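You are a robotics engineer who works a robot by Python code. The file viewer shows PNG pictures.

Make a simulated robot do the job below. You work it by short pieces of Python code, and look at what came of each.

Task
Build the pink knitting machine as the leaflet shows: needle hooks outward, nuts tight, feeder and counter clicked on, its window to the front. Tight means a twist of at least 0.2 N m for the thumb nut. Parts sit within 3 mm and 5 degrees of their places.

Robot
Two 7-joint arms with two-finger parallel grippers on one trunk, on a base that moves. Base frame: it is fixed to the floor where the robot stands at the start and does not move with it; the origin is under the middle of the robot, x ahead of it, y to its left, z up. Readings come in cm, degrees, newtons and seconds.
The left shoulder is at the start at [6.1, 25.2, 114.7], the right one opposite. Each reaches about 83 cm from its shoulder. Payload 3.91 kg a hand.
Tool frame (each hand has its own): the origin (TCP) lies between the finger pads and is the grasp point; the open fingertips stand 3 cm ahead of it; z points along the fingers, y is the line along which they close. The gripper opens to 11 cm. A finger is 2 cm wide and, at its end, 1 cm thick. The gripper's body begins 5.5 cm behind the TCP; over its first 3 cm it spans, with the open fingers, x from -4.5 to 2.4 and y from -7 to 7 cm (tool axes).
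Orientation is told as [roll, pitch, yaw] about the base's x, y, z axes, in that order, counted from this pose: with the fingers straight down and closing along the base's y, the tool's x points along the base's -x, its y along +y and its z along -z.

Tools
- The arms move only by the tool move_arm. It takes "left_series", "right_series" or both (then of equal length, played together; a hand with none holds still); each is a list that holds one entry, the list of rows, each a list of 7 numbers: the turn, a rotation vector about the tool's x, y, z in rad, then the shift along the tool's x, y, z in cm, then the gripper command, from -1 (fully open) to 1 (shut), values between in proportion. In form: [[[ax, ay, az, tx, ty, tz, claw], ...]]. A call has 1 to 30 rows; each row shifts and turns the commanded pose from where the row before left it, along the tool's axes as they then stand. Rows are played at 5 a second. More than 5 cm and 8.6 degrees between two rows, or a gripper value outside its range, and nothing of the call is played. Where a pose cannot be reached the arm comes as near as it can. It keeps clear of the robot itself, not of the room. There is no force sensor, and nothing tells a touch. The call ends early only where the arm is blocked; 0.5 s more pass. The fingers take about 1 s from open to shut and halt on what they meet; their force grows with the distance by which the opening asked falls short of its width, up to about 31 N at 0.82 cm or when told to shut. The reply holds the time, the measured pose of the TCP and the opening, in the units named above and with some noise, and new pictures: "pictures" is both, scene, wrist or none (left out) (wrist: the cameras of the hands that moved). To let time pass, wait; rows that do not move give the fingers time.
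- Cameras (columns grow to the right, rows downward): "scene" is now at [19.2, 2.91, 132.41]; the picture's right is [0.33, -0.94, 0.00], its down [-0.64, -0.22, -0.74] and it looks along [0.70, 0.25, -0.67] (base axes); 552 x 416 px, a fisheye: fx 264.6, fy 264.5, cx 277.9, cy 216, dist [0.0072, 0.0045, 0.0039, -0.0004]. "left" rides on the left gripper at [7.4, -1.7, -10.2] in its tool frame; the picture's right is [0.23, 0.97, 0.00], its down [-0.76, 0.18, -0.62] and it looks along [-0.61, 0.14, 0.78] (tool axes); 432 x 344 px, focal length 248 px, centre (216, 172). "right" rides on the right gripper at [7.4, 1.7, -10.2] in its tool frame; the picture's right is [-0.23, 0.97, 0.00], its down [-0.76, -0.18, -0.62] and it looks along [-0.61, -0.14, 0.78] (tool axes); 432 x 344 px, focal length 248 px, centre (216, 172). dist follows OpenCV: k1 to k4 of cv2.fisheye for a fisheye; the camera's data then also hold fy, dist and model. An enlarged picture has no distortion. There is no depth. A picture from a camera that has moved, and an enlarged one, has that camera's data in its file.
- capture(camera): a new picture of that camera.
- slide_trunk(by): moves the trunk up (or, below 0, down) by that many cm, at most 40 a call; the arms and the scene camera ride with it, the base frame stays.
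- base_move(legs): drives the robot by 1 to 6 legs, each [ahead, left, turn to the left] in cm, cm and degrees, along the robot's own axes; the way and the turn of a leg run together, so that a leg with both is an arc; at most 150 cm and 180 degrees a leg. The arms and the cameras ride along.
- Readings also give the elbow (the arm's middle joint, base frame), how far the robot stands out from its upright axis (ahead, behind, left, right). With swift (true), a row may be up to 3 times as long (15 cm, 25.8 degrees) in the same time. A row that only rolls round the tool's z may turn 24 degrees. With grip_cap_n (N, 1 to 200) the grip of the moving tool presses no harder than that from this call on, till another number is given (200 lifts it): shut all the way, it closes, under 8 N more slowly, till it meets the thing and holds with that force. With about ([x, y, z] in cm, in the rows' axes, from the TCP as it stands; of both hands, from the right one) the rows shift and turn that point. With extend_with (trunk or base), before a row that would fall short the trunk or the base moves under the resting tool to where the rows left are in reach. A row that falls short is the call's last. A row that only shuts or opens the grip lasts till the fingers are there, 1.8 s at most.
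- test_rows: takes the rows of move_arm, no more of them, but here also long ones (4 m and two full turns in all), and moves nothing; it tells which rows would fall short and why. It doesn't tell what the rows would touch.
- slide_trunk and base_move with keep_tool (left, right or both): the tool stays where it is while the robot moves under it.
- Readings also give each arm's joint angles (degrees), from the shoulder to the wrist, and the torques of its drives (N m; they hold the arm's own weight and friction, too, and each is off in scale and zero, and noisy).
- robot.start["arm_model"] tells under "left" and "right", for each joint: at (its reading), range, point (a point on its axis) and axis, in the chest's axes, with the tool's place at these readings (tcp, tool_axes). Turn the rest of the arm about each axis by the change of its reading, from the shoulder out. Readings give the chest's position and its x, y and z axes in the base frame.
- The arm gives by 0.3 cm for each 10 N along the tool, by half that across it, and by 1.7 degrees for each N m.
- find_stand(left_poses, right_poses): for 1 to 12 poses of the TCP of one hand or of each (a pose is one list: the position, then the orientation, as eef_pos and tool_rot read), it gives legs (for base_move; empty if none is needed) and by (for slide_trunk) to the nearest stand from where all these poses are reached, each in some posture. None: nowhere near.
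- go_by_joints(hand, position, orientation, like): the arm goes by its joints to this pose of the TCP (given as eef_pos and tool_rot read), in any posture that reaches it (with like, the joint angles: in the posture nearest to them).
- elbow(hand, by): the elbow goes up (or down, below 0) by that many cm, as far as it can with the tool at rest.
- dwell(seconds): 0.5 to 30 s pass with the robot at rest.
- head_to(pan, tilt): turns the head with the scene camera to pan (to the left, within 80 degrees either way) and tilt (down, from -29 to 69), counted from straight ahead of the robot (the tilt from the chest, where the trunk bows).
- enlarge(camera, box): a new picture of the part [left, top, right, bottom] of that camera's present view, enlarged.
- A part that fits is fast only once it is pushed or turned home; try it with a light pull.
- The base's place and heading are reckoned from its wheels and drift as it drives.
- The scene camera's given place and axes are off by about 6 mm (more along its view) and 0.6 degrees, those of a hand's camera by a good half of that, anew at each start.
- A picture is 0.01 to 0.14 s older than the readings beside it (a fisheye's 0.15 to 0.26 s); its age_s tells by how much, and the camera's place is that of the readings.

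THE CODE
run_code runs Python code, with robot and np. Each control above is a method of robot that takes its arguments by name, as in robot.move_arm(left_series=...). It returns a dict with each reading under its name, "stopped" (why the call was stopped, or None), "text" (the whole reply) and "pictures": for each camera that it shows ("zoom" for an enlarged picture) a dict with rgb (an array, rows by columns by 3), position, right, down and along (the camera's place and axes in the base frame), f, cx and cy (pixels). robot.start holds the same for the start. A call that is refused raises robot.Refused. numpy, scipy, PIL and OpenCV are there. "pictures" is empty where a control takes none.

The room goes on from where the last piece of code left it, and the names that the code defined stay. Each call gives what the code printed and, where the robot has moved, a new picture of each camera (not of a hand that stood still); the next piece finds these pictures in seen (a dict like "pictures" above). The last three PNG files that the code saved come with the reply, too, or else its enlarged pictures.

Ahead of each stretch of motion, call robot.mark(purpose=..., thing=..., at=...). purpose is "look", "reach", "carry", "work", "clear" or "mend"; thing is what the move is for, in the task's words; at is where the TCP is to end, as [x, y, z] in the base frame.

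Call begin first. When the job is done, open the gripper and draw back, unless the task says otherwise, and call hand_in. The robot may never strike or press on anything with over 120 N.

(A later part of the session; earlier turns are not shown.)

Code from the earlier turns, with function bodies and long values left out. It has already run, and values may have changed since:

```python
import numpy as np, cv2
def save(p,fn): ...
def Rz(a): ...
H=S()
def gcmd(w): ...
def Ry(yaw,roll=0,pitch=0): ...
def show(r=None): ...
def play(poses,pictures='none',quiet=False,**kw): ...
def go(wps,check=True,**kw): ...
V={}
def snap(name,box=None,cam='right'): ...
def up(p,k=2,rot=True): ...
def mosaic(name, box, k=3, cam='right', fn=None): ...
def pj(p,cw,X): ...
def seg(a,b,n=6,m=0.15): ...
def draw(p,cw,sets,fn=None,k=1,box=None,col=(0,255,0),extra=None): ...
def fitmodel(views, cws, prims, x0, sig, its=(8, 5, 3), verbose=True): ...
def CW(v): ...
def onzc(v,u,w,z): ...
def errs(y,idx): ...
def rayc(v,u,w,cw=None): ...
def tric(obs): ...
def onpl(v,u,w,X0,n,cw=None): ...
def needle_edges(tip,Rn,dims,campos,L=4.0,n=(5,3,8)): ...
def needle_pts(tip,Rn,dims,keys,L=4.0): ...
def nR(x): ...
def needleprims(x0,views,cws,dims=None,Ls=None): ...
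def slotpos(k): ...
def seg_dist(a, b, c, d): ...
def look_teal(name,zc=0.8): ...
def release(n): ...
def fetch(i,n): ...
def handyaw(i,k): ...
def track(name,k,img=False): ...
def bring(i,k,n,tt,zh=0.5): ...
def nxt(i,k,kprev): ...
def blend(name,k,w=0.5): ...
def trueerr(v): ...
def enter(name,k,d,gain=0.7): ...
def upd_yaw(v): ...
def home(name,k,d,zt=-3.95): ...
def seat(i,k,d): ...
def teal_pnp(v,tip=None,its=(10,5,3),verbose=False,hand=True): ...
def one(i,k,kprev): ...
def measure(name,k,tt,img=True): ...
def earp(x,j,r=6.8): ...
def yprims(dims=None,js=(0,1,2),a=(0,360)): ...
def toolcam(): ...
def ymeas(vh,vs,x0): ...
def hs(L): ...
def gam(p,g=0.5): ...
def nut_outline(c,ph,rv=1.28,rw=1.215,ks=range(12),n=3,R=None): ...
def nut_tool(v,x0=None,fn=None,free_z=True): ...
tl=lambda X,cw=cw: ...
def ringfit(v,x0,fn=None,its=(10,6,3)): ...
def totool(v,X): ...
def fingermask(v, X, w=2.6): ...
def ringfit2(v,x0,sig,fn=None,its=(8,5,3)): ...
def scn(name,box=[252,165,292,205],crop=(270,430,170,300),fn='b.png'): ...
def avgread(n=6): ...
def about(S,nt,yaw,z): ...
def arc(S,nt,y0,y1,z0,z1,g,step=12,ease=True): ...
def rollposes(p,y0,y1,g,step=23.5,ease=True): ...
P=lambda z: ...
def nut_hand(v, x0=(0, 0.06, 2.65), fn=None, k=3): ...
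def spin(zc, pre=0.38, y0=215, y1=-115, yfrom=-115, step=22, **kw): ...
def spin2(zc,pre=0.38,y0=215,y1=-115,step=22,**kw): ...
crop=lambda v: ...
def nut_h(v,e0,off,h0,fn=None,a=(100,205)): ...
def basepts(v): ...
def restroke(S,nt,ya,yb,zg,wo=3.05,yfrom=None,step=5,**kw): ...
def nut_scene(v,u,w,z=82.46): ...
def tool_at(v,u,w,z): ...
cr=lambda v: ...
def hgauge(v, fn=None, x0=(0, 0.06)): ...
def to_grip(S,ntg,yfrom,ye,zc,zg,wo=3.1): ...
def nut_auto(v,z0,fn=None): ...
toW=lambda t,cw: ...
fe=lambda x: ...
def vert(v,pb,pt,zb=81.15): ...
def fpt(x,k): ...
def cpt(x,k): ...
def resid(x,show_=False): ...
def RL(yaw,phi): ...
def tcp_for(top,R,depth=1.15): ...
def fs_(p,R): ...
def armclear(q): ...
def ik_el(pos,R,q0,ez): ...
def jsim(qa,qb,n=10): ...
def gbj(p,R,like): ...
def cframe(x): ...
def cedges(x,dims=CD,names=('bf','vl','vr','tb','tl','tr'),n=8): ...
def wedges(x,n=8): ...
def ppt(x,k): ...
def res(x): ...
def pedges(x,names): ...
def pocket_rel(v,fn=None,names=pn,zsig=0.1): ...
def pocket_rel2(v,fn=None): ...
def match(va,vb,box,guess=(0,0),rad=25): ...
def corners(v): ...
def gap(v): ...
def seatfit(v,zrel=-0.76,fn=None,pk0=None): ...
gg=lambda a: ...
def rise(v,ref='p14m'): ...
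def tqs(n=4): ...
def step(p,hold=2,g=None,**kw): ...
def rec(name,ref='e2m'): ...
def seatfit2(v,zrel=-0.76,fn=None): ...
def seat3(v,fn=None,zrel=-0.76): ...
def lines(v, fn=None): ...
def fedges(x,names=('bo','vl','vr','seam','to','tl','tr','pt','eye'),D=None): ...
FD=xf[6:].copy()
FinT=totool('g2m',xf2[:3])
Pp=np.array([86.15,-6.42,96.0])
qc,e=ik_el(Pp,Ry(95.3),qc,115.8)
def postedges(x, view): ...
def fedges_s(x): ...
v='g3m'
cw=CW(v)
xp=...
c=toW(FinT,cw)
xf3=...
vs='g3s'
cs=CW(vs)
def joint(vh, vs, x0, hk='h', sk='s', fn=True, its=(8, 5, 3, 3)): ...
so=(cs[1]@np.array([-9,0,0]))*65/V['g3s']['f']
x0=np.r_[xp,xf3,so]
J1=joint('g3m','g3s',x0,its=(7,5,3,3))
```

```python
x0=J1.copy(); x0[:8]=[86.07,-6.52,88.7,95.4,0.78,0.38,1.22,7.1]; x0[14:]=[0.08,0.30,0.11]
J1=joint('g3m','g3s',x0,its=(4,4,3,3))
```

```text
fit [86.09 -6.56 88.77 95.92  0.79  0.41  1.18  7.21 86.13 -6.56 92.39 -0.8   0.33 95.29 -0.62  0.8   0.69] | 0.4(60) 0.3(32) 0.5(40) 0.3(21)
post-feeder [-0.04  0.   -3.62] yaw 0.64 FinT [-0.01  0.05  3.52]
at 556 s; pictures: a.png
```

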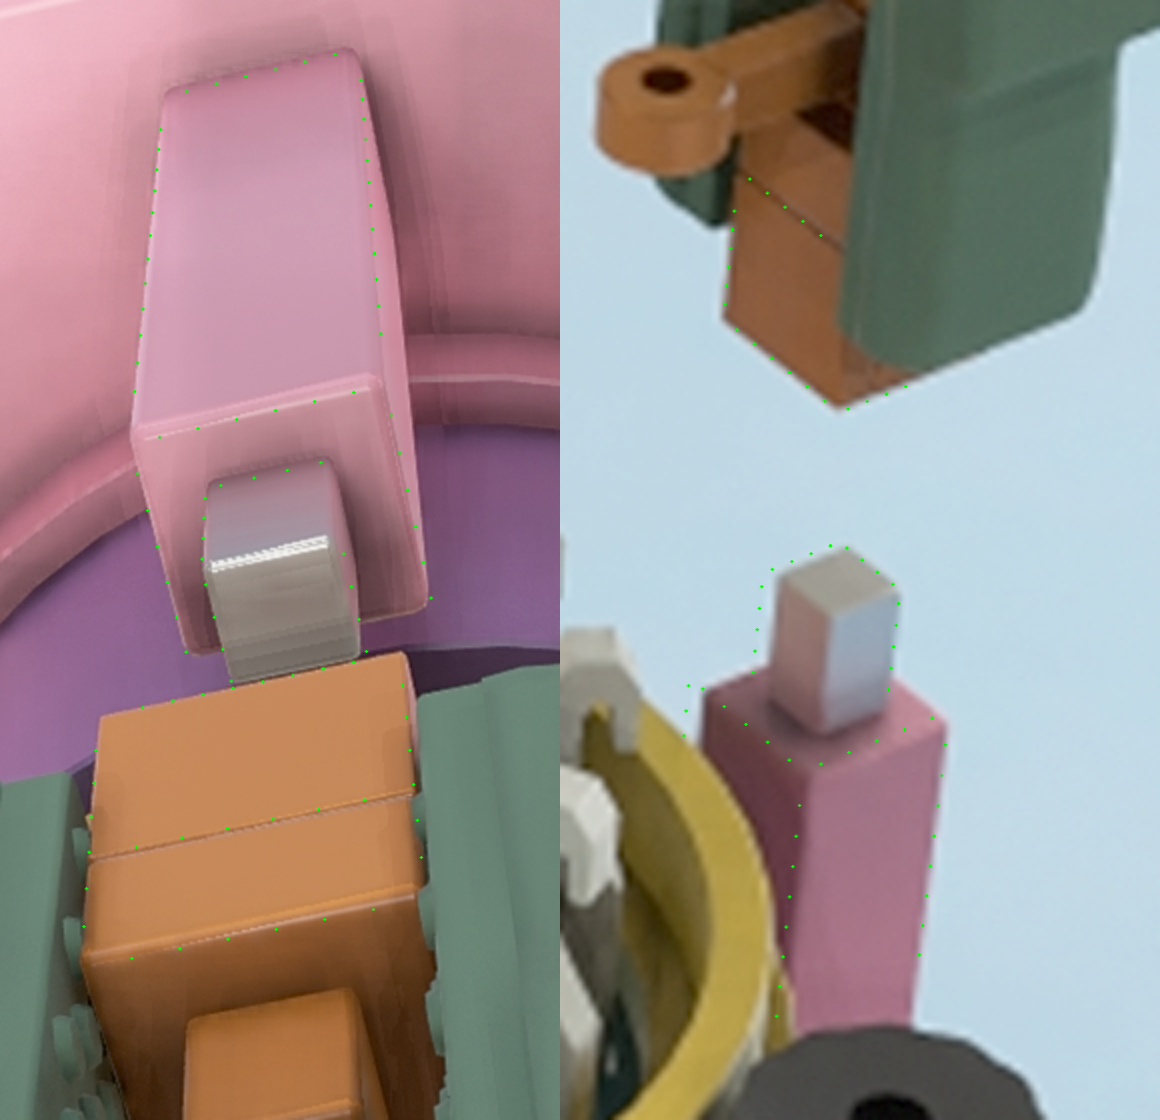

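```python
robot.mark(purpose='carry',thing='feeder',at=[86.1,-6.45,92.3])
go([dict(p=[86.10,-6.44,93.8],R=Ry(95.4),v=1.0)]); print(armclear(np.array(H.last['right_joint angles'],float))[0])
mosaic('g4m',[160,50,280,170],6); snap('g4s',[290,150,330,198],'scene')
def rejoint(vh,vs,J,hk='h2',sk='s'):
    cw=CW(vh); x0=J.copy(); x0[8:11]=toW(np.array([-0.01,0.05,3.52]),cw); x0[14:]=[0.08,0.32,0.11]; x0[11:13]=0; x0[3]=95.5
    return x0
a=draw(gam(V['g4m'],0.7),CW('g4m'),[postedges(J1[:8],'h2')[0]],None,2,box=[200,60,480,620]); b=draw(gam(V['g4s'],0.7),CW('g4s'),[],None,4,box=[210,150,360,430]); save(np.hstack([a,b[:a.shape[0]]]),'a.png')
```

```text
t 556.6 pos [86.04 -6.5  93.86] rot [0.0, 0.0, 95.4] grip 1.57 | err [-0.06 -0.06  0.06] [0. 0. 0.]
   q [127.0, 86.0, -106.3, 87.8, 91.0, -85.2, -66.3] elbow [57.81, -19.0, 115.18] tq [9.46, -2.59, 8.47, -0.42, -0.11, 0.08, 0.01] 
7.873646842007087
at 557 s; pictures: scene, right, g4m.png, a.png
```

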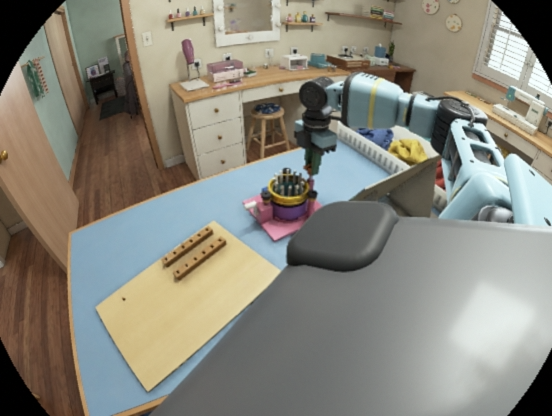

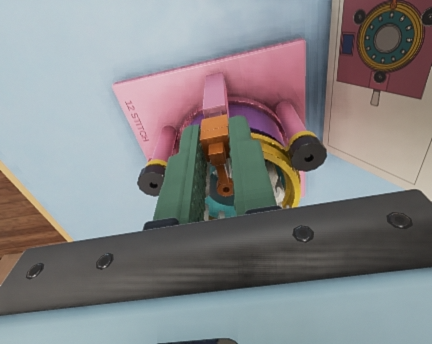

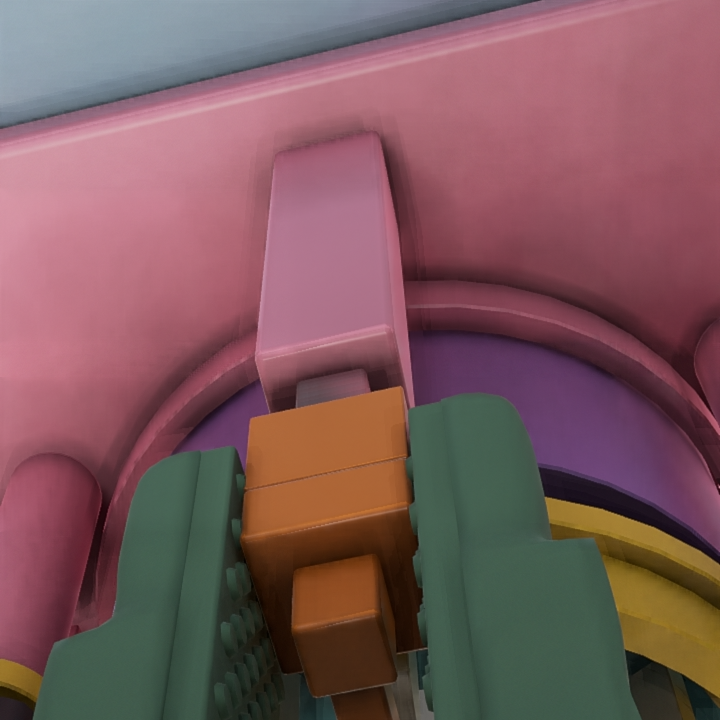

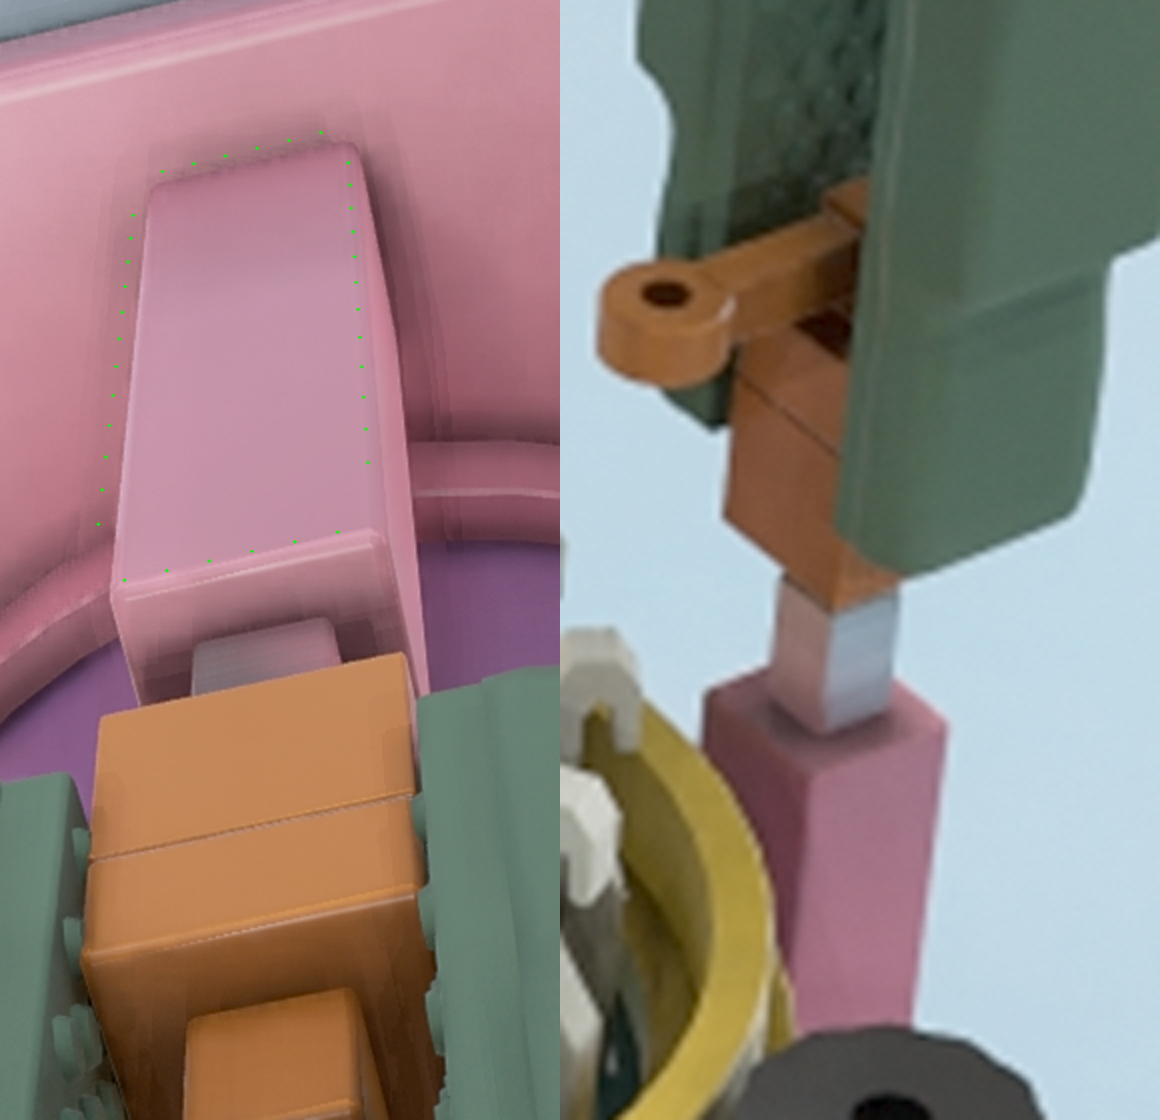

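```python
def postedges2(x,view):
    c=np.array(x[:3]); Rm=Rz(x[3]); h,hp,Hp,Hh=x[4:8]; r=0.03
    if view=='h':
        E=[((-h,-h,-Hh),(-h,h,-Hh),6),((-h+r,-h,-Hh),(-h+r,-h,0),12),((-h,-h,0),(-h,h,0),6),((-h,-h,0),(-0.1,-h,0),4),((-h,h,-Hh),(h,h,-Hh),5),((-hp,-hp,0),(-hp,hp,0),5)]
    else:
        E=[((h-r,h-r,0),(h-r,h-r,-3),8),((-h+r,h-r,0),(-h+r,h-r,-3),8),((h,-h,0),(h,h,0),5),((h,h,0),(-h,h,0),5),((h-r,-h+r,0),(h-r,-h+r,-0.7),4),
           ((hp-r,-hp+r,0),(hp-r,-hp+r,0.9),5),((-hp+r,hp-r,0),(-hp+r,hp-r,0.9),5),((h,-h,0),(0.2,-h,0),3),((-h,h,0),(-h,0,0),3)]
    L=[seg(c+Rm@np.array(a),c+Rm@np.array(b),n,0.12) for a,b,n in E]
    return np.vstack([l[0] for l in L]),np.vstack([l[1] for l in L])
def joint2(vh,vs,x0,its=(5,4,3,3)):
    gh,gs_=vh+'g',vs+'g'; V[gh]=gam(V[vh],0.7); V[gs_]=gam(V[vs],0.7); cw,cs=CW(vh),CW(vs)
    off=lambda XT,x:(XT[0]+cs[1][:,:2]@x[14:16],XT[1])
    pr=[(lambda x:postedges2(x[:8],'h'),{gh}),(lambda x:fedges(x[8:14],('bo','seam','to','vl','vr')),{gh}),(lambda x:off(postedges2(x[:8],'s'),x),{gs_}),(lambda x:off(fedges_s(x[8:14]),x),{gs_})]
    x=fitmodel([gh,gs_],[cw,cs],pr,x0,[.3,.3,.3,.5,.01,.02,.1,.3,.2,.2,.03,.2,.2,.5,.5,.5],its=its)
    a=draw(V[gh],cw,[p_[0](x)[0] for p_ in pr[:2]],None,2,box=[200,60,480,620]); b=draw(V[gs_],cs,[p_[0](x)[0] for p_ in pr[2:]],None,4,box=[210,150,360,430])
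    save(np.hstack([a,b[:a.shape[0]]]),'a.png')
    print('post-feeder',(x[:3]-x[8:11]).round(3),'yaw',round(x[3]-x[13],2),'FinT',totool(vh,x[8:11]).round(3)); return x
cw=CW('g4m'); f0=toW(np.array([-0.01,0.05,3.52]),cw); print(f0)
pc=onzc('g4m',323,342,f0[2]-1.55)+Rz(95.4)@np.array([0.78,0,0]); print(pc)
cs=CW('g4s'); uv=pj(V['g4s'],cs,f0+Rz(95.4)@np.array([0.78,0.78,0]))[0]; tgt=np.array([210+(836-560)/4,150+612/4]); dist=(f0-cs[0])@cs[1][:,2]
so=(tgt-uv)*dist/V['g4s']['f']; print(so)
J2=joint2('g4m','g4s',np.r_[pc,95.4,0.78,0.38,1.2,7.2,f0,0,0,95.4,so])
```

```text
[86.   -6.54 90.32]
[86.03 -6.51 88.77]
[-0.17 -0.16]
fit [86.03 -6.49 88.72 95.63  0.79  0.39  1.2   7.19 85.99 -6.54 90.32 -0.21  0.2  95.42 -0.17 -0.13] | 0.3(38) 0.4(32) 0.4(39) 0.8(21)
post-feeder [ 0.05  0.06 -1.6 ] yaw 0.21 FinT [-0.    0.06  3.51]
at 557 s; pictures: a.png
```

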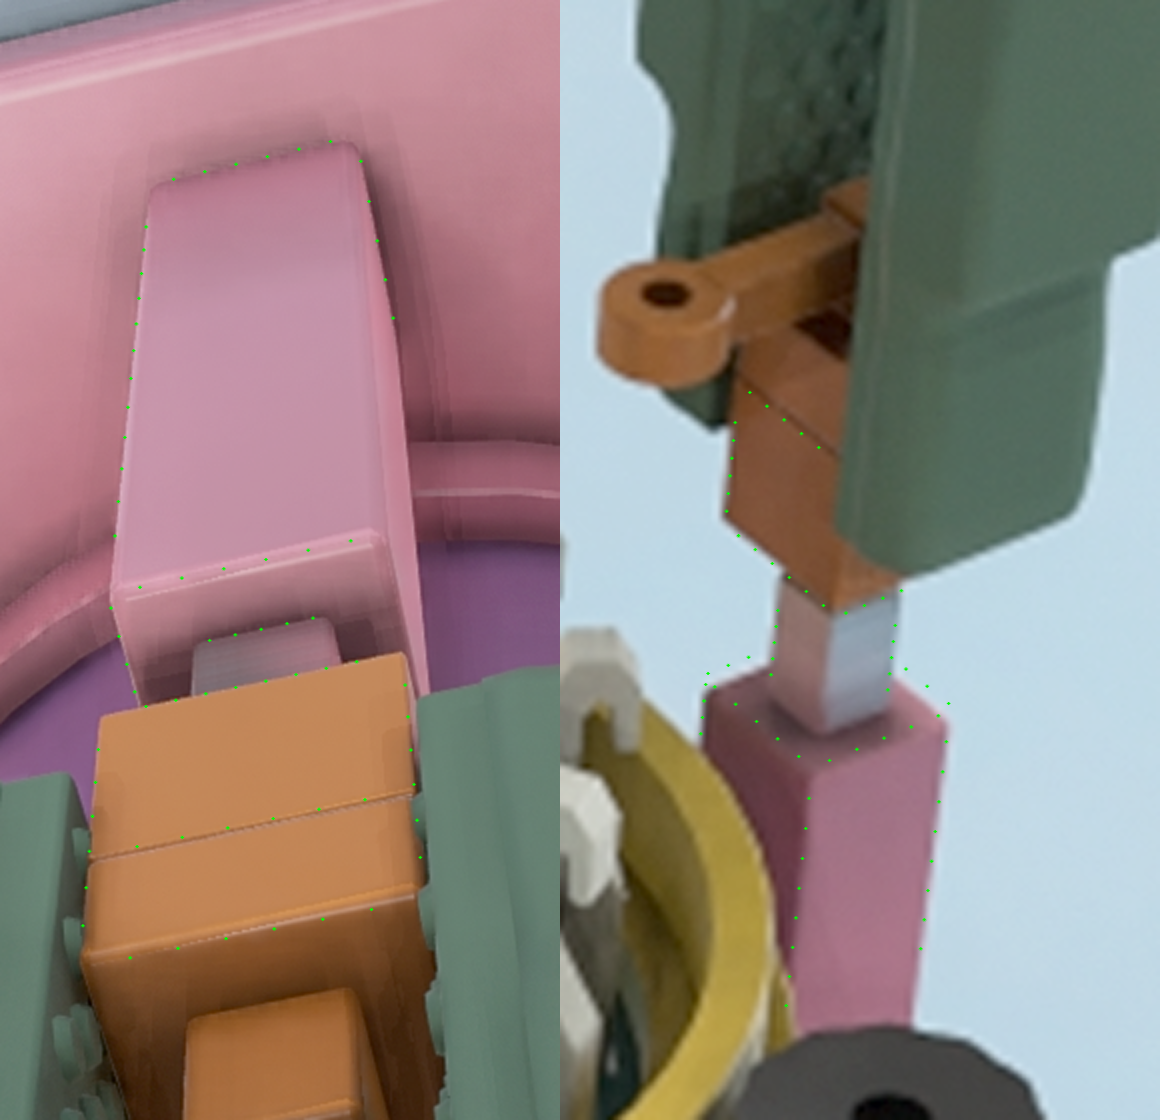

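```python
go([dict(p=[86.15,-6.39,93.6],t=1),dict(p=[86.15,-6.39,93.0],v=0.3)],quiet=True); step(H.pos,hold=1); show()
def both(n):
    mosaic(n+'m',[160,50,280,170],6,fn='tmp.png'); snap(n+'s',[290,150,330,198],'scene')
    a=draw(gam(V[n+'m'],0.7),CW(n+'m'),[],None,2,box=[200,120,480,680]); b=draw(gam(V[n+'s'],0.7),CW(n+'s'),[],None,4,box=[210,150,360,430]); save(np.hstack([a,b[:a.shape[0]]]),'a.png')
both('g5')
```

```text
t 558.2 pos [86.22 -6.43 92.93] rot [-0.1, 0.0, 95.4] grip 1.57 | err [ 0.07 -0.04 -0.07] [ 0.01 -0.1  -0.  ]
   q [125.8, 85.6, -106.7, 87.4, 91.1, -83.7, -66.4] elbow [57.92, -18.67, 115.1] tq [9.83, -3.0, 8.95, -0.73, 0.02, -0.02, -0.06]
at 558 s; pictures: scene, right, tmp.png, a.png
```

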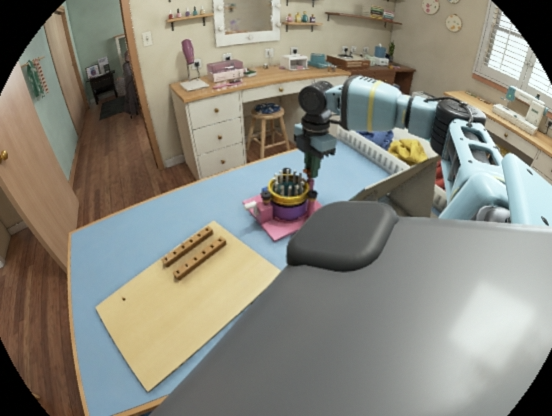

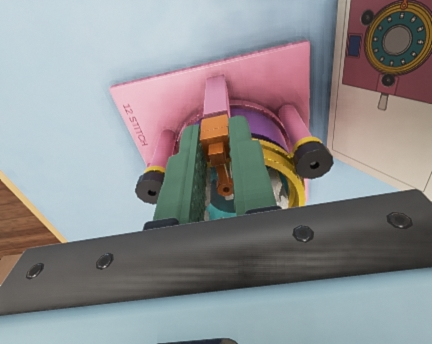

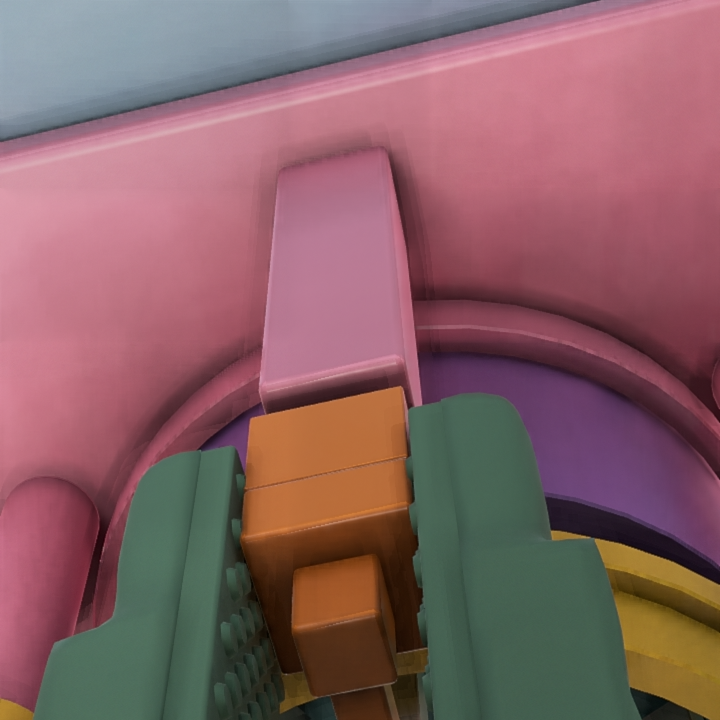

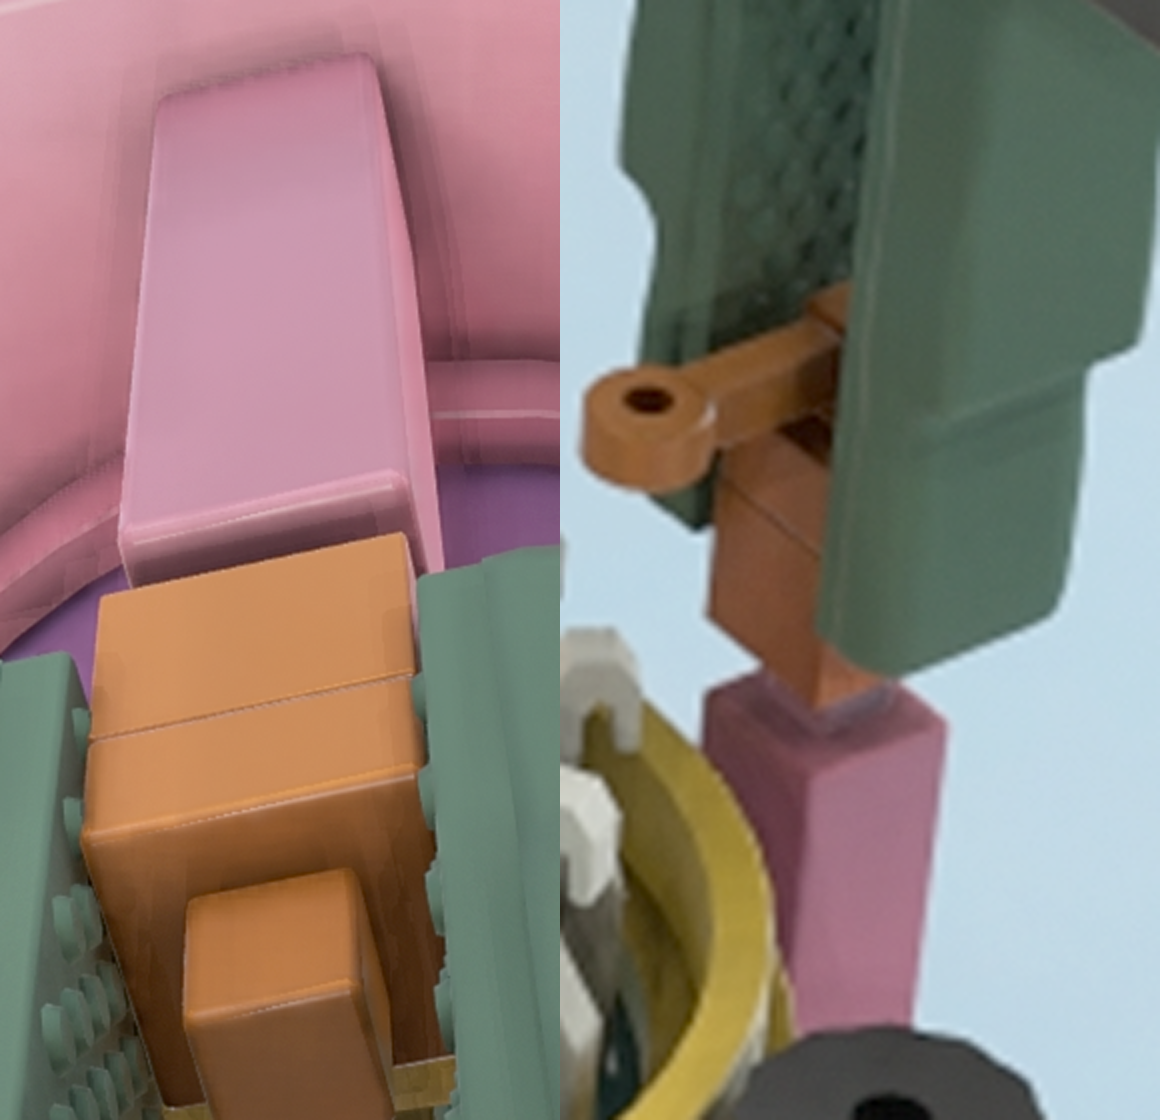

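```python
robot.mark(purpose='work',thing='feeder',at=[86.12,-6.40,92.1])
def frec(n,ref='g5'):
    mosaic(n+'m',[160,50,280,170],6,fn='tmp.png'); snap(n+'s',[290,150,330,198],'scene')
    f_,_=match(ref+'m',n+'m',[285,545,400,700],(0,0),rad=15); p_,_=match(ref+'m',n+'m',[262,135,400,200],(0,10),rad=30); s_,_=match(ref+'s',n+'s',[212,238,252,276],(0,10),rad=28)
    r=H.last; print(n,r['time'],'cmd',H.pos.round(2),'pos',r['right_eef_pos'],'w',r['right_grip_width'],'tq',r['right_joint torques'],'feeder',f_.round(1),'postfoot',p_.round(1),'scene eye',s_.round(1))
for i,z in enumerate([92.55,92.3,92.05,91.8]):
    step([86.12,-6.40,z]); frec('g%d'%(6+i))
both('g9')
```

```text
g6 558.9 cmd [86.12 -6.4  92.55] pos [86.23, -6.49, 92.56] w 1.57 tq [9.34, -2.64, 8.55, -0.77, -0.06, 0.01, -0.03] feeder [0. 0.] postfoot [-0.2 10.8] scene eye [-0.3 10.5]
g7 559.6 cmd [86.12 -6.4  92.3 ] pos [86.12, -6.31, 92.43] w 1.57 tq [8.76, -2.25, 8.22, -0.68, -0.17, -0.2, -0.02] feeder [ 0.1 -0. ] postfoot [-1.1 15.7] scene eye [ 0.7 13.9]
g8 560.3 cmd [86.12 -6.4  92.05] pos [86.18, -6.31, 92.32] w 1.57 tq [8.04, -1.93, 7.06, -0.27, 0.22, -0.17, -0.1] feeder [-0. -0.] postfoot [-1.3 16.2] scene eye [-0.7 17.8]
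g9 561.0 cmd [86.12 -6.4  91.8 ] pos [86.19, -6.31, 92.32] w 1.57 tq [7.09, -2.93, 5.86, -0.57, 0.11, 0.25, -0.03] feeder [0. 0.] postfoot [-1.4 16.2] scene eye [-1.8 17.8]
at 561 s; pictures: scene, right, tmp.png, a.png
```

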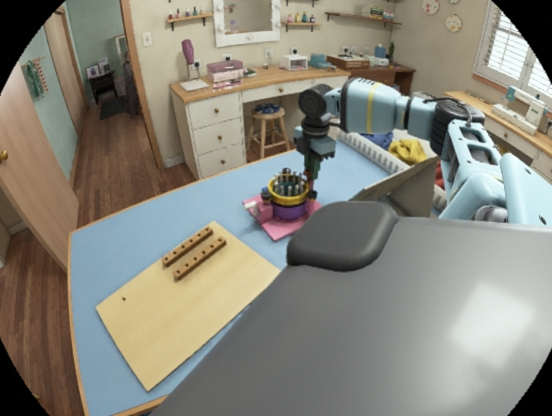

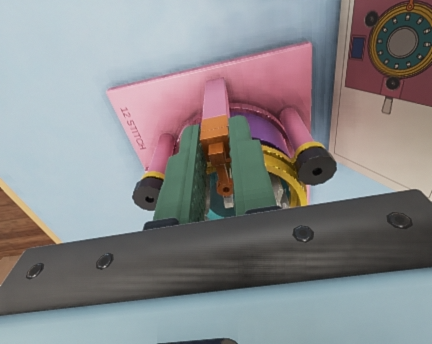

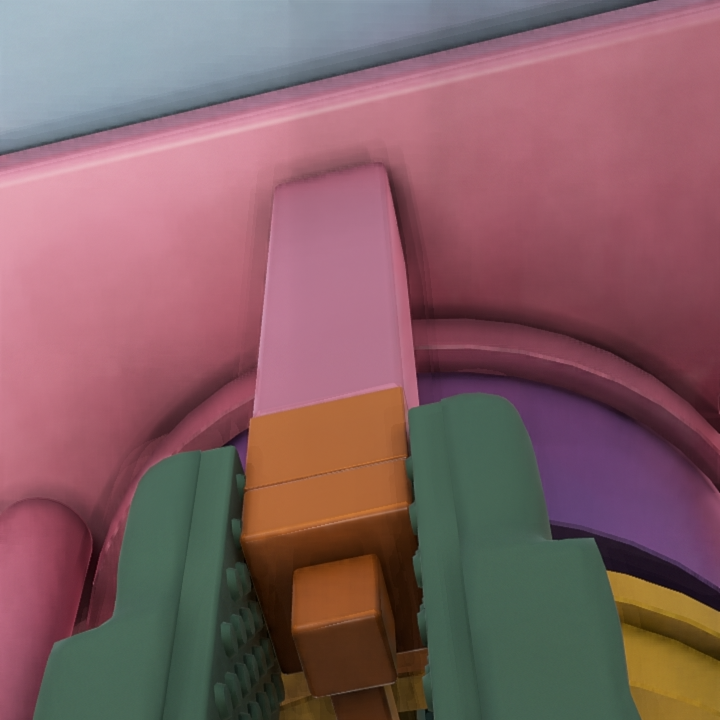

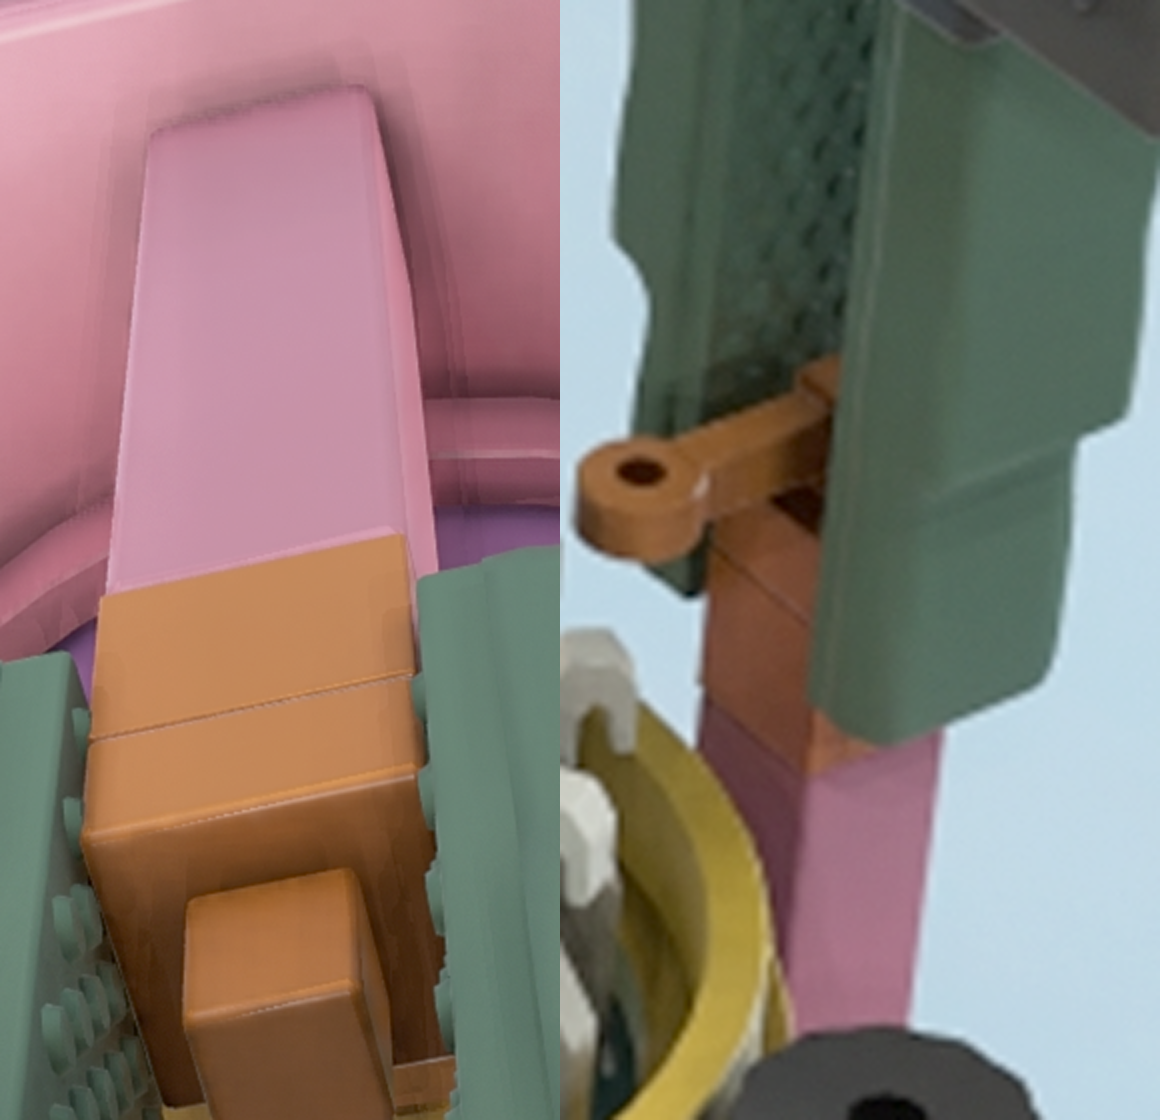

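```python
step([86.12,-6.40,91.1],hold=3); frec('g10')
step([86.14,-6.38,92.28],hold=1); frec('g11')
play([(H.pos,H.R,gcmd(2.1))]*2,quiet=True,grip_cap_n=2); frec('g12')
both('g12')
```

```text
g10 562.1 cmd [86.12 -6.4  91.1 ] pos [86.17, -6.31, 92.31] w 1.57 tq [2.31, -2.45, 1.65, -0.18, 0.21, 0.5, 0.01] feeder [-1.1  0.7] postfoot [ 2.5 14.5] scene eye [-2.4 18.2]
g11 563.0 cmd [86.14 -6.38 92.28] pos [86.18, -6.31, 92.31] w 1.57 tq [9.02, -2.7, 8.71, -1.41, -0.07, -0.12, -0.08] feeder [-1.3  0.8] postfoot [ 0.9 15.6] scene eye [ 0.5 16.6]
g12 564.3 cmd [86.14 -6.38 92.28] pos [86.18, -6.41, 92.35] w 1.95 tq [9.29, -2.15, 8.79, -0.93, -0.06, -0.04, -0.04] feeder [-2.6  1.1] postfoot [ 0.3 17. ] scene eye [-1.1 16.9]
at 564 s; pictures: scene, right, tmp.png, a.png
```

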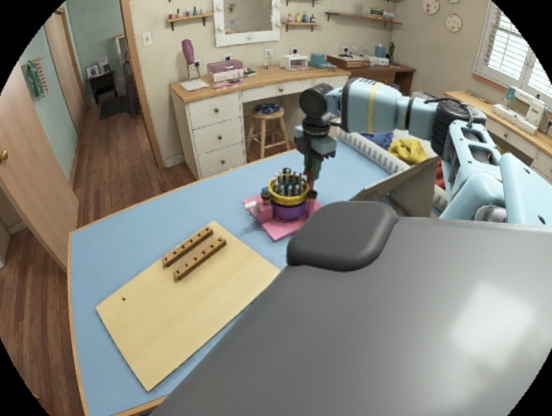

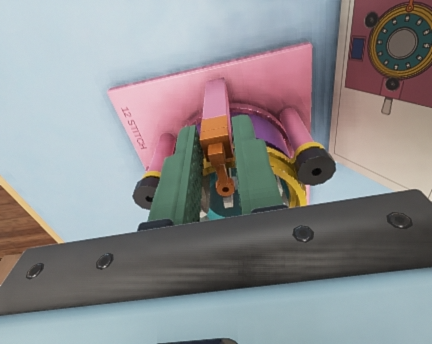

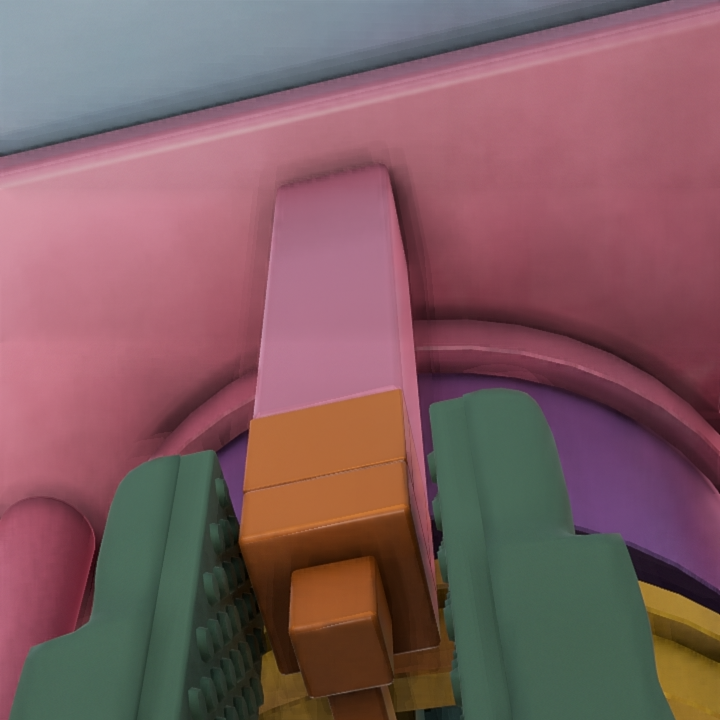

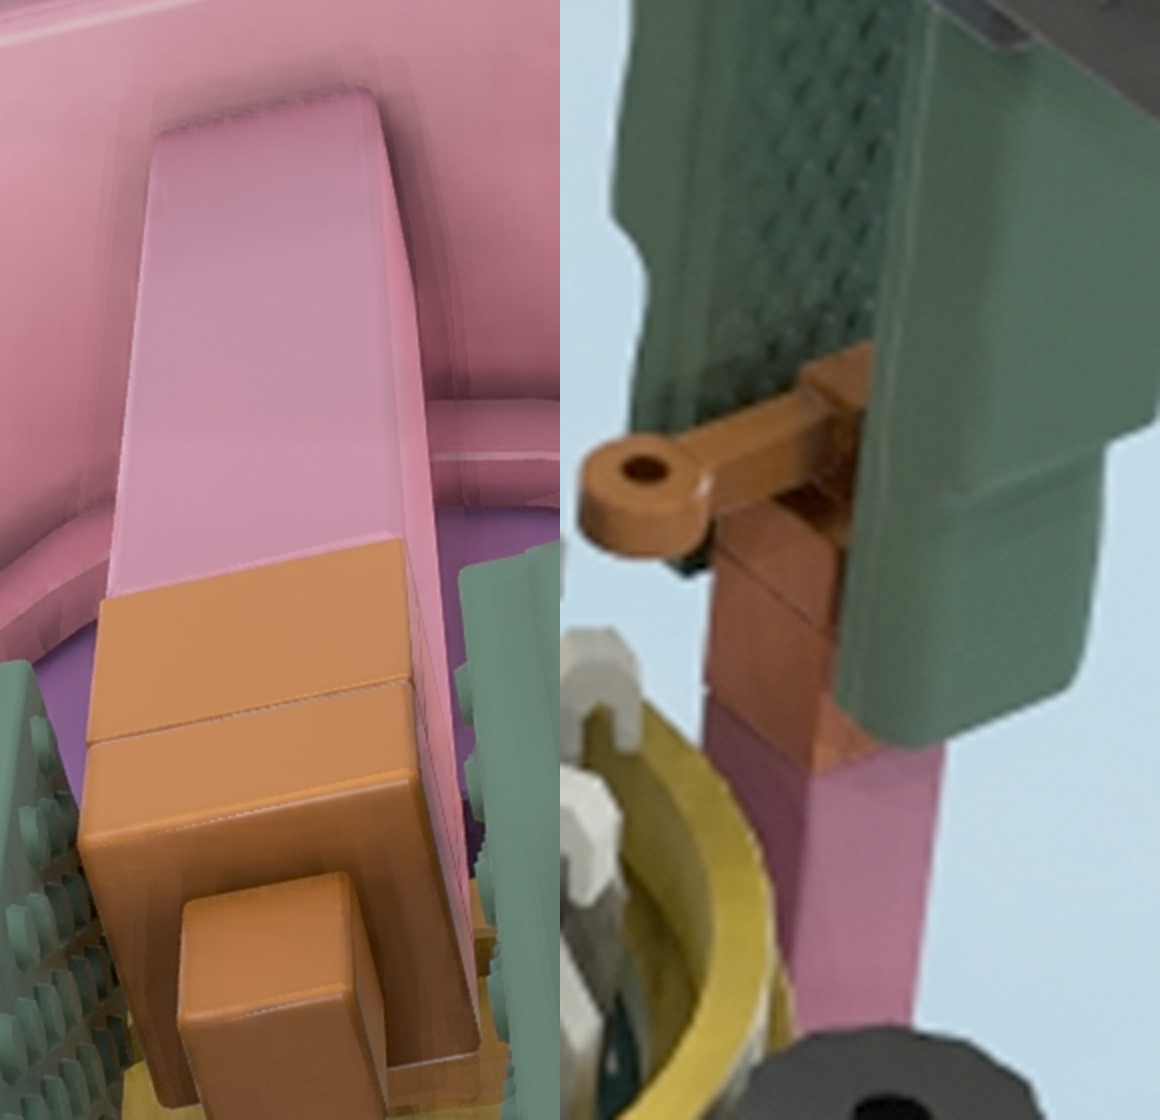

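```python
play([(H.pos,H.R,1.0)],quiet=True); frec('g13')
step([86.14,-6.38,92.52],hold=2); frec('g14')
step([86.14,-6.38,92.75],hold=2); frec('g15')
both('g15')
```

```text
g13 565.6 cmd [86.14 -6.38 92.28] pos [86.21, -6.44, 92.36] w 1.59 tq [8.83, -1.55, 8.32, 0.34, 0.27, -0.3, 0.03] feeder [1.7 2.3] postfoot [ 0.2 16.8] scene eye [-0.7 17.2]
g14 566.3 cmd [86.14 -6.38 92.52] pos [86.21, -6.44, 92.36] w 1.59 tq [9.38, -3.04, 8.91, 0.04, 0.35, -0.43, 0.0] feeder [1.6 2.1] postfoot [ 0.3 17.3] scene eye [-0.3 16.9]
g15 567.0 cmd [86.14 -6.38 92.75] pos [86.29, -6.46, 92.47] w 1.6 tq [10.55, -2.64, 9.22, -0.54, 0.29, -0.7, -0.03] feeder [ 1.2 -8.2] postfoot [-0.2 13. ] scene eye [-0.1 16.7]
at 567 s; pictures: scene, right, tmp.png, a.png
```

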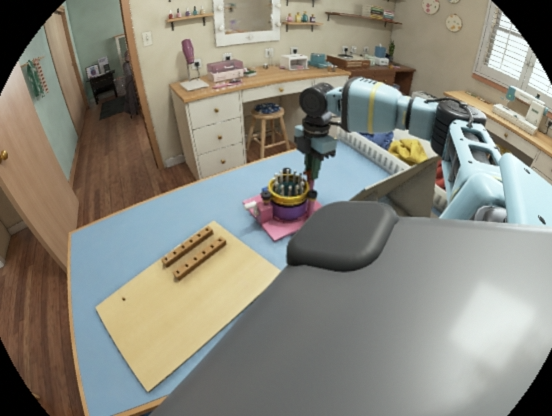

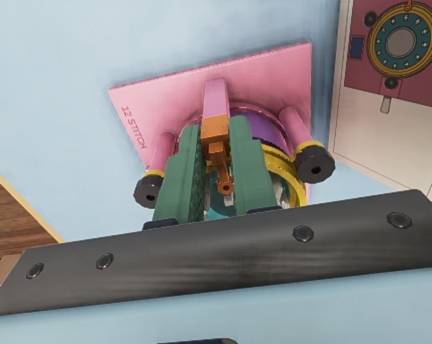

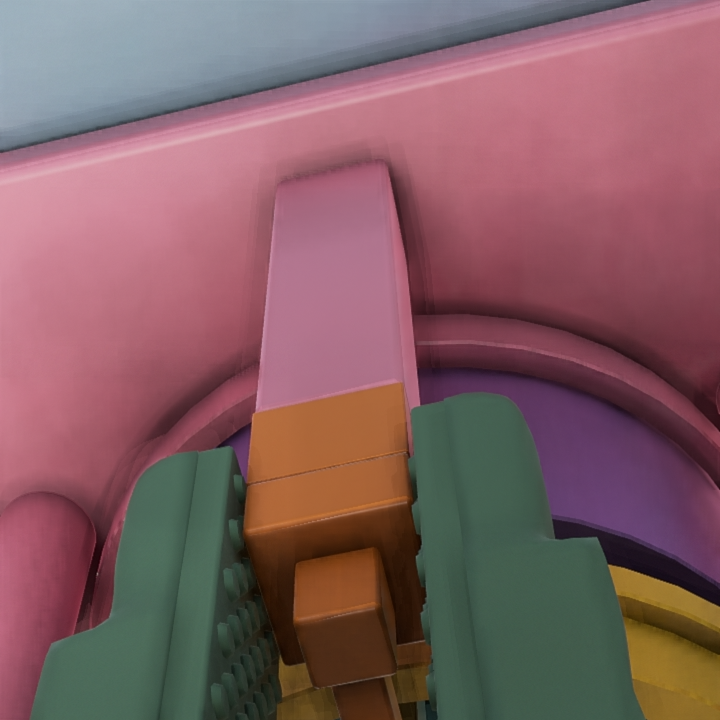

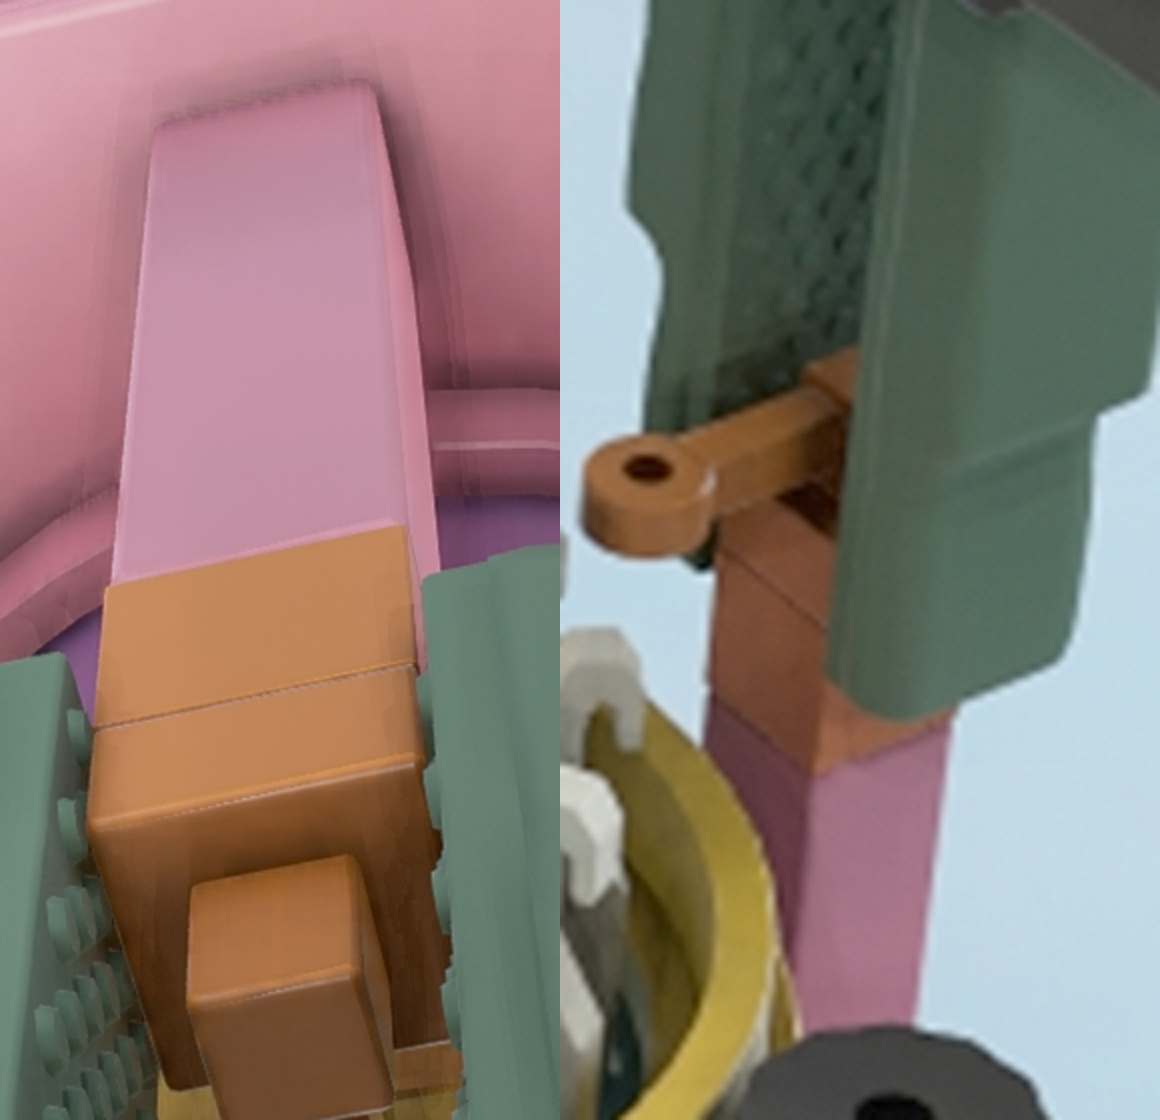

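```python
def wcen(v):
    im=np.asarray(V[v]['rgb']).astype(float)
    mk=((im.min(2)>0.55*np.percentile(im.min(2),99))&(im.max(2)-im.min(2)<30)).astype(np.uint8)
    n,lab,st,ce=cv2.connectedComponentsWithStats(cv2.morphologyEx(mk,cv2.MORPH_CLOSE,np.ones((5,5),np.uint8)))
    k=[i for i in range(1,n) if 200<st[i,2]<330 and 90<st[i,3]<170]; k=max(k,key=lambda i:st[i,4]); ys,xs=np.nonzero(lab==k)
    cen=np.array([(xs.min()+xs.max()+1)/2,(ys.min()+ys.max()+1)/2])
    g=v+'g'; V[g]=gam(V[v],0.6); cw=CW(v)
    zr=82.29; Wc=onzc(v,*cen,zr-0.76+1.62); c=Wc-Rz(5.3)@np.array([1.03,0,1.62])
    xc=fitmodel([g],[cw],[(wedges,)],[*c,0,0,5.3],[.5,.5,.5,.01,.01,2],its=(8,5,3,3),verbose=False)
    return totool(v,xc[:3]+Rz(xc[5])@np.array([1.03,0,1.62])).round(3)
for v in ['p2m','p5m','p12m','p13m','p14m','p15m','p16m','q1','q5','q11','p18m']+['r%d'%i for i in range(8)]+['e2m','e9m','e11m','e12m','e13m','e14m','e15m','e16m','e17m','e18m','e19m']:
    t=[r for p_,R_,r in H.log if np.allclose(r['right_eef_pos'],V[v]['tcp'][0])]
    print(v,'window in tool',wcen(v),'cmd',V[v]['cmd'][0].round(2),[ (r['time'],r['right_grip_width'],r['right_joint torques']) for r in t][-1:])
```

```text
p2m window in tool [-0.01 -0.16  4.19] cmd [93.72  3.21 87.44] [(478.6, 3.47, [16.88, 0.15, 6.11, -2.72, -0.03, -0.17, -0.04])]
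p5m window in tool [0.95 0.06 2.38] cmd [93.83  3.23 85.14] [(482.8, 3.47, [10.84, -2.19, 3.73, -1.16, 0.26, 0.78, -0.01])]
p12m window in tool [1.05 0.07 2.43] cmd [93.82  3.2  85.95] [(497.5, 3.52, [16.67, -0.53, 5.79, -2.14, 0.45, -0.54, -0.06])]
p13m window in tool [1.05 0.07 2.43] cmd [93.82  3.2  86.45] [(498.6, 3.52, [17.41, -0.57, 6.06, -2.73, 0.14, -0.29, -0.07])]
p14m window in tool [1.05 0.07 2.43] cmd [93.79  3.2  84.87] [(500.3, 3.52, [7.9, -1.11, 2.74, -1.23, 0.07, 1.19, -0.05])]
p15m window in tool [0.94 0.07 2.4 ] cmd [93.82  3.17 85.97] [(502.8, 3.56, [17.22, 0.3, 5.84, -3.06, -0.01, -0.22, -0.05])]
p16m window in tool [0.96 0.07 2.54] cmd [93.82  3.17 86.47] [(503.9, 3.57, [17.43, -0.47, 5.73, -3.41, 0.17, -0.29, -0.04])]
q1 window in tool [0.97 0.07 2.54] cmd [93.82  3.18 86.2 ] [(505.1, 3.48, [17.04, -0.43, 5.79, -3.04, -0.03, -0.16, -0.05])]
q5 window in tool [0.97 0.07 2.53] cmd [93.82  3.18 85.65] [(506.7, 3.48, [13.08, 0.44, 4.41, -2.08, -0.05, 0.04, -0.04])]
q11 window in tool [0.97 0.07 2.52] cmd [93.82  3.17 86.25] [(509.5, 3.48, [16.94, 0.11, 5.54, -3.83, -0.37, -0.16, 0.0])]
p18m window in tool [1.01 0.26 2.57] cmd [93.82  3.15 86.  ] [(516.2, 4.28, [17.35, 0.87, 5.58, -2.54, -0.04, -0.15, 0.0])]
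r0 window in tool [1.01 0.07 2.45] cmd [93.84  3.03 85.9 ] [(516.9, 3.97, [16.96, 0.05, 5.95, -2.9, 0.0, -0.2, -0.05])]
r1 window in tool [1.01 0.07 2.45] cmd [93.84  3.03 85.9 ] [(517.5, 3.59, [16.91, 0.38, 5.7, -2.78, -0.01, -0.19, -0.06])]
r2 window in tool [1.03 0.07 2.52] cmd [93.84  3.03 86.1 ] [(518.2, 3.58, [17.63, 1.16, 5.85, -2.58, -0.03, -0.22, -0.02])]
r3 window in tool [1.04 0.07 2.68] cmd [93.84  3.03 86.25] [(518.6, 3.58, [17.88, 0.5, 6.21, -2.88, -0.02, -0.42, 0.01])]
r4 window in tool [1.07 0.07 2.81] cmd [93.84  3.03 86.4 ] [(519.0, 3.58, [17.73, 0.58, 5.81, -2.73, 0.03, -0.29, -0.03])]
r5 window in tool [1.08 0.07 2.86] cmd [93.84  3.03 86.4 ] [(519.7, 3.55, [17.09, -0.32, 5.73, -3.22, 0.0, -0.26, -0.07])]
r6 window in tool [1.06 0.07 2.92] cmd [93.84  3.03 86.58] [(520.4, 3.56, [17.68, -0.38, 5.46, -3.06, -0.17, -0.11, 0.0])]
r7 window in tool [1.07 0.06 2.9 ] cmd [93.84  3.03 86.75] [(520.8, 3.56, [16.99, 1.28, 5.6, -3.09, -0.34, -0.42, -0.04])]
e2m window in tool [1.07 0.07 2.9 ] cmd [93.86  3.19 87.05] [(526.3, 3.5, [16.69, 0.08, 5.78, -3.0, 0.12, -0.11, -0.06])]
e9m window in tool [1.06 0.07 2.92] cmd [93.84  3.12 85.98] [(531.1, 3.5, [13.35, -0.31, 4.43, -1.52, 0.33, 0.39, -0.04])]
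e11m window in tool [1.05 0.07 2.87] cmd [93.86  3.12 86.3 ] [(533.3, 3.5, [16.0, -0.49, 5.8, -1.86, 0.29, -0.72, -0.02])]
e12m window in tool [1.05 0.07 2.87] cmd [93.86  3.12 86.35] [(533.8, 3.53, [16.24, -0.52, 5.58, -2.38, 0.29, -0.8, -0.06])]
e13m window in tool [1.07 0.07 2.9 ] cmd [93.86  3.12 86.6 ] [(534.5, 3.58, [17.71, 0.11, 6.51, -2.32, 0.29, -0.66, 0.01])]
e14m window in tool [1.14 0.07 3.17] cmd [93.86  3.12 86.8 ] [(535.3, 3.6, [17.7, -1.29, 6.12, -2.35, 0.37, -0.44, 0.06])]
e15m window in tool [1.08 0.14 2.45] cmd [93.84  3.12 85.95] [(536.5, 3.98, [16.9, -0.54, 5.57, -2.75, -0.06, -0.21, -0.08])]
e16m window in tool [1.08 0.07 2.44] cmd [93.84  3.12 85.95] [(537.3, 3.53, [16.83, -0.39, 5.71, -2.64, 0.08, -0.15, -0.04])]
e17m window in tool [1.08 0.07 2.44] cmd [93.84  3.12 86.2 ] [(538.0, 3.53, [17.36, 0.33, 5.72, -2.85, 0.11, -0.22, -0.02])]
e18m window in tool [1.08 0.07 2.44] cmd [93.84  3.12 86.45] [(538.7, 3.53, [17.39, -0.5, 6.25, -3.85, -0.05, 0.01, 0.0])]
e19m window in tool [1.15 0.06 2.88] cmd [93.84  3.12 86.45] [(539.7, 4.06, [17.22, 0.18, 5.51, -2.73, -0.03, -0.2, -0.06])]
at 567 s; pictures: none, as the robot has not moved
```

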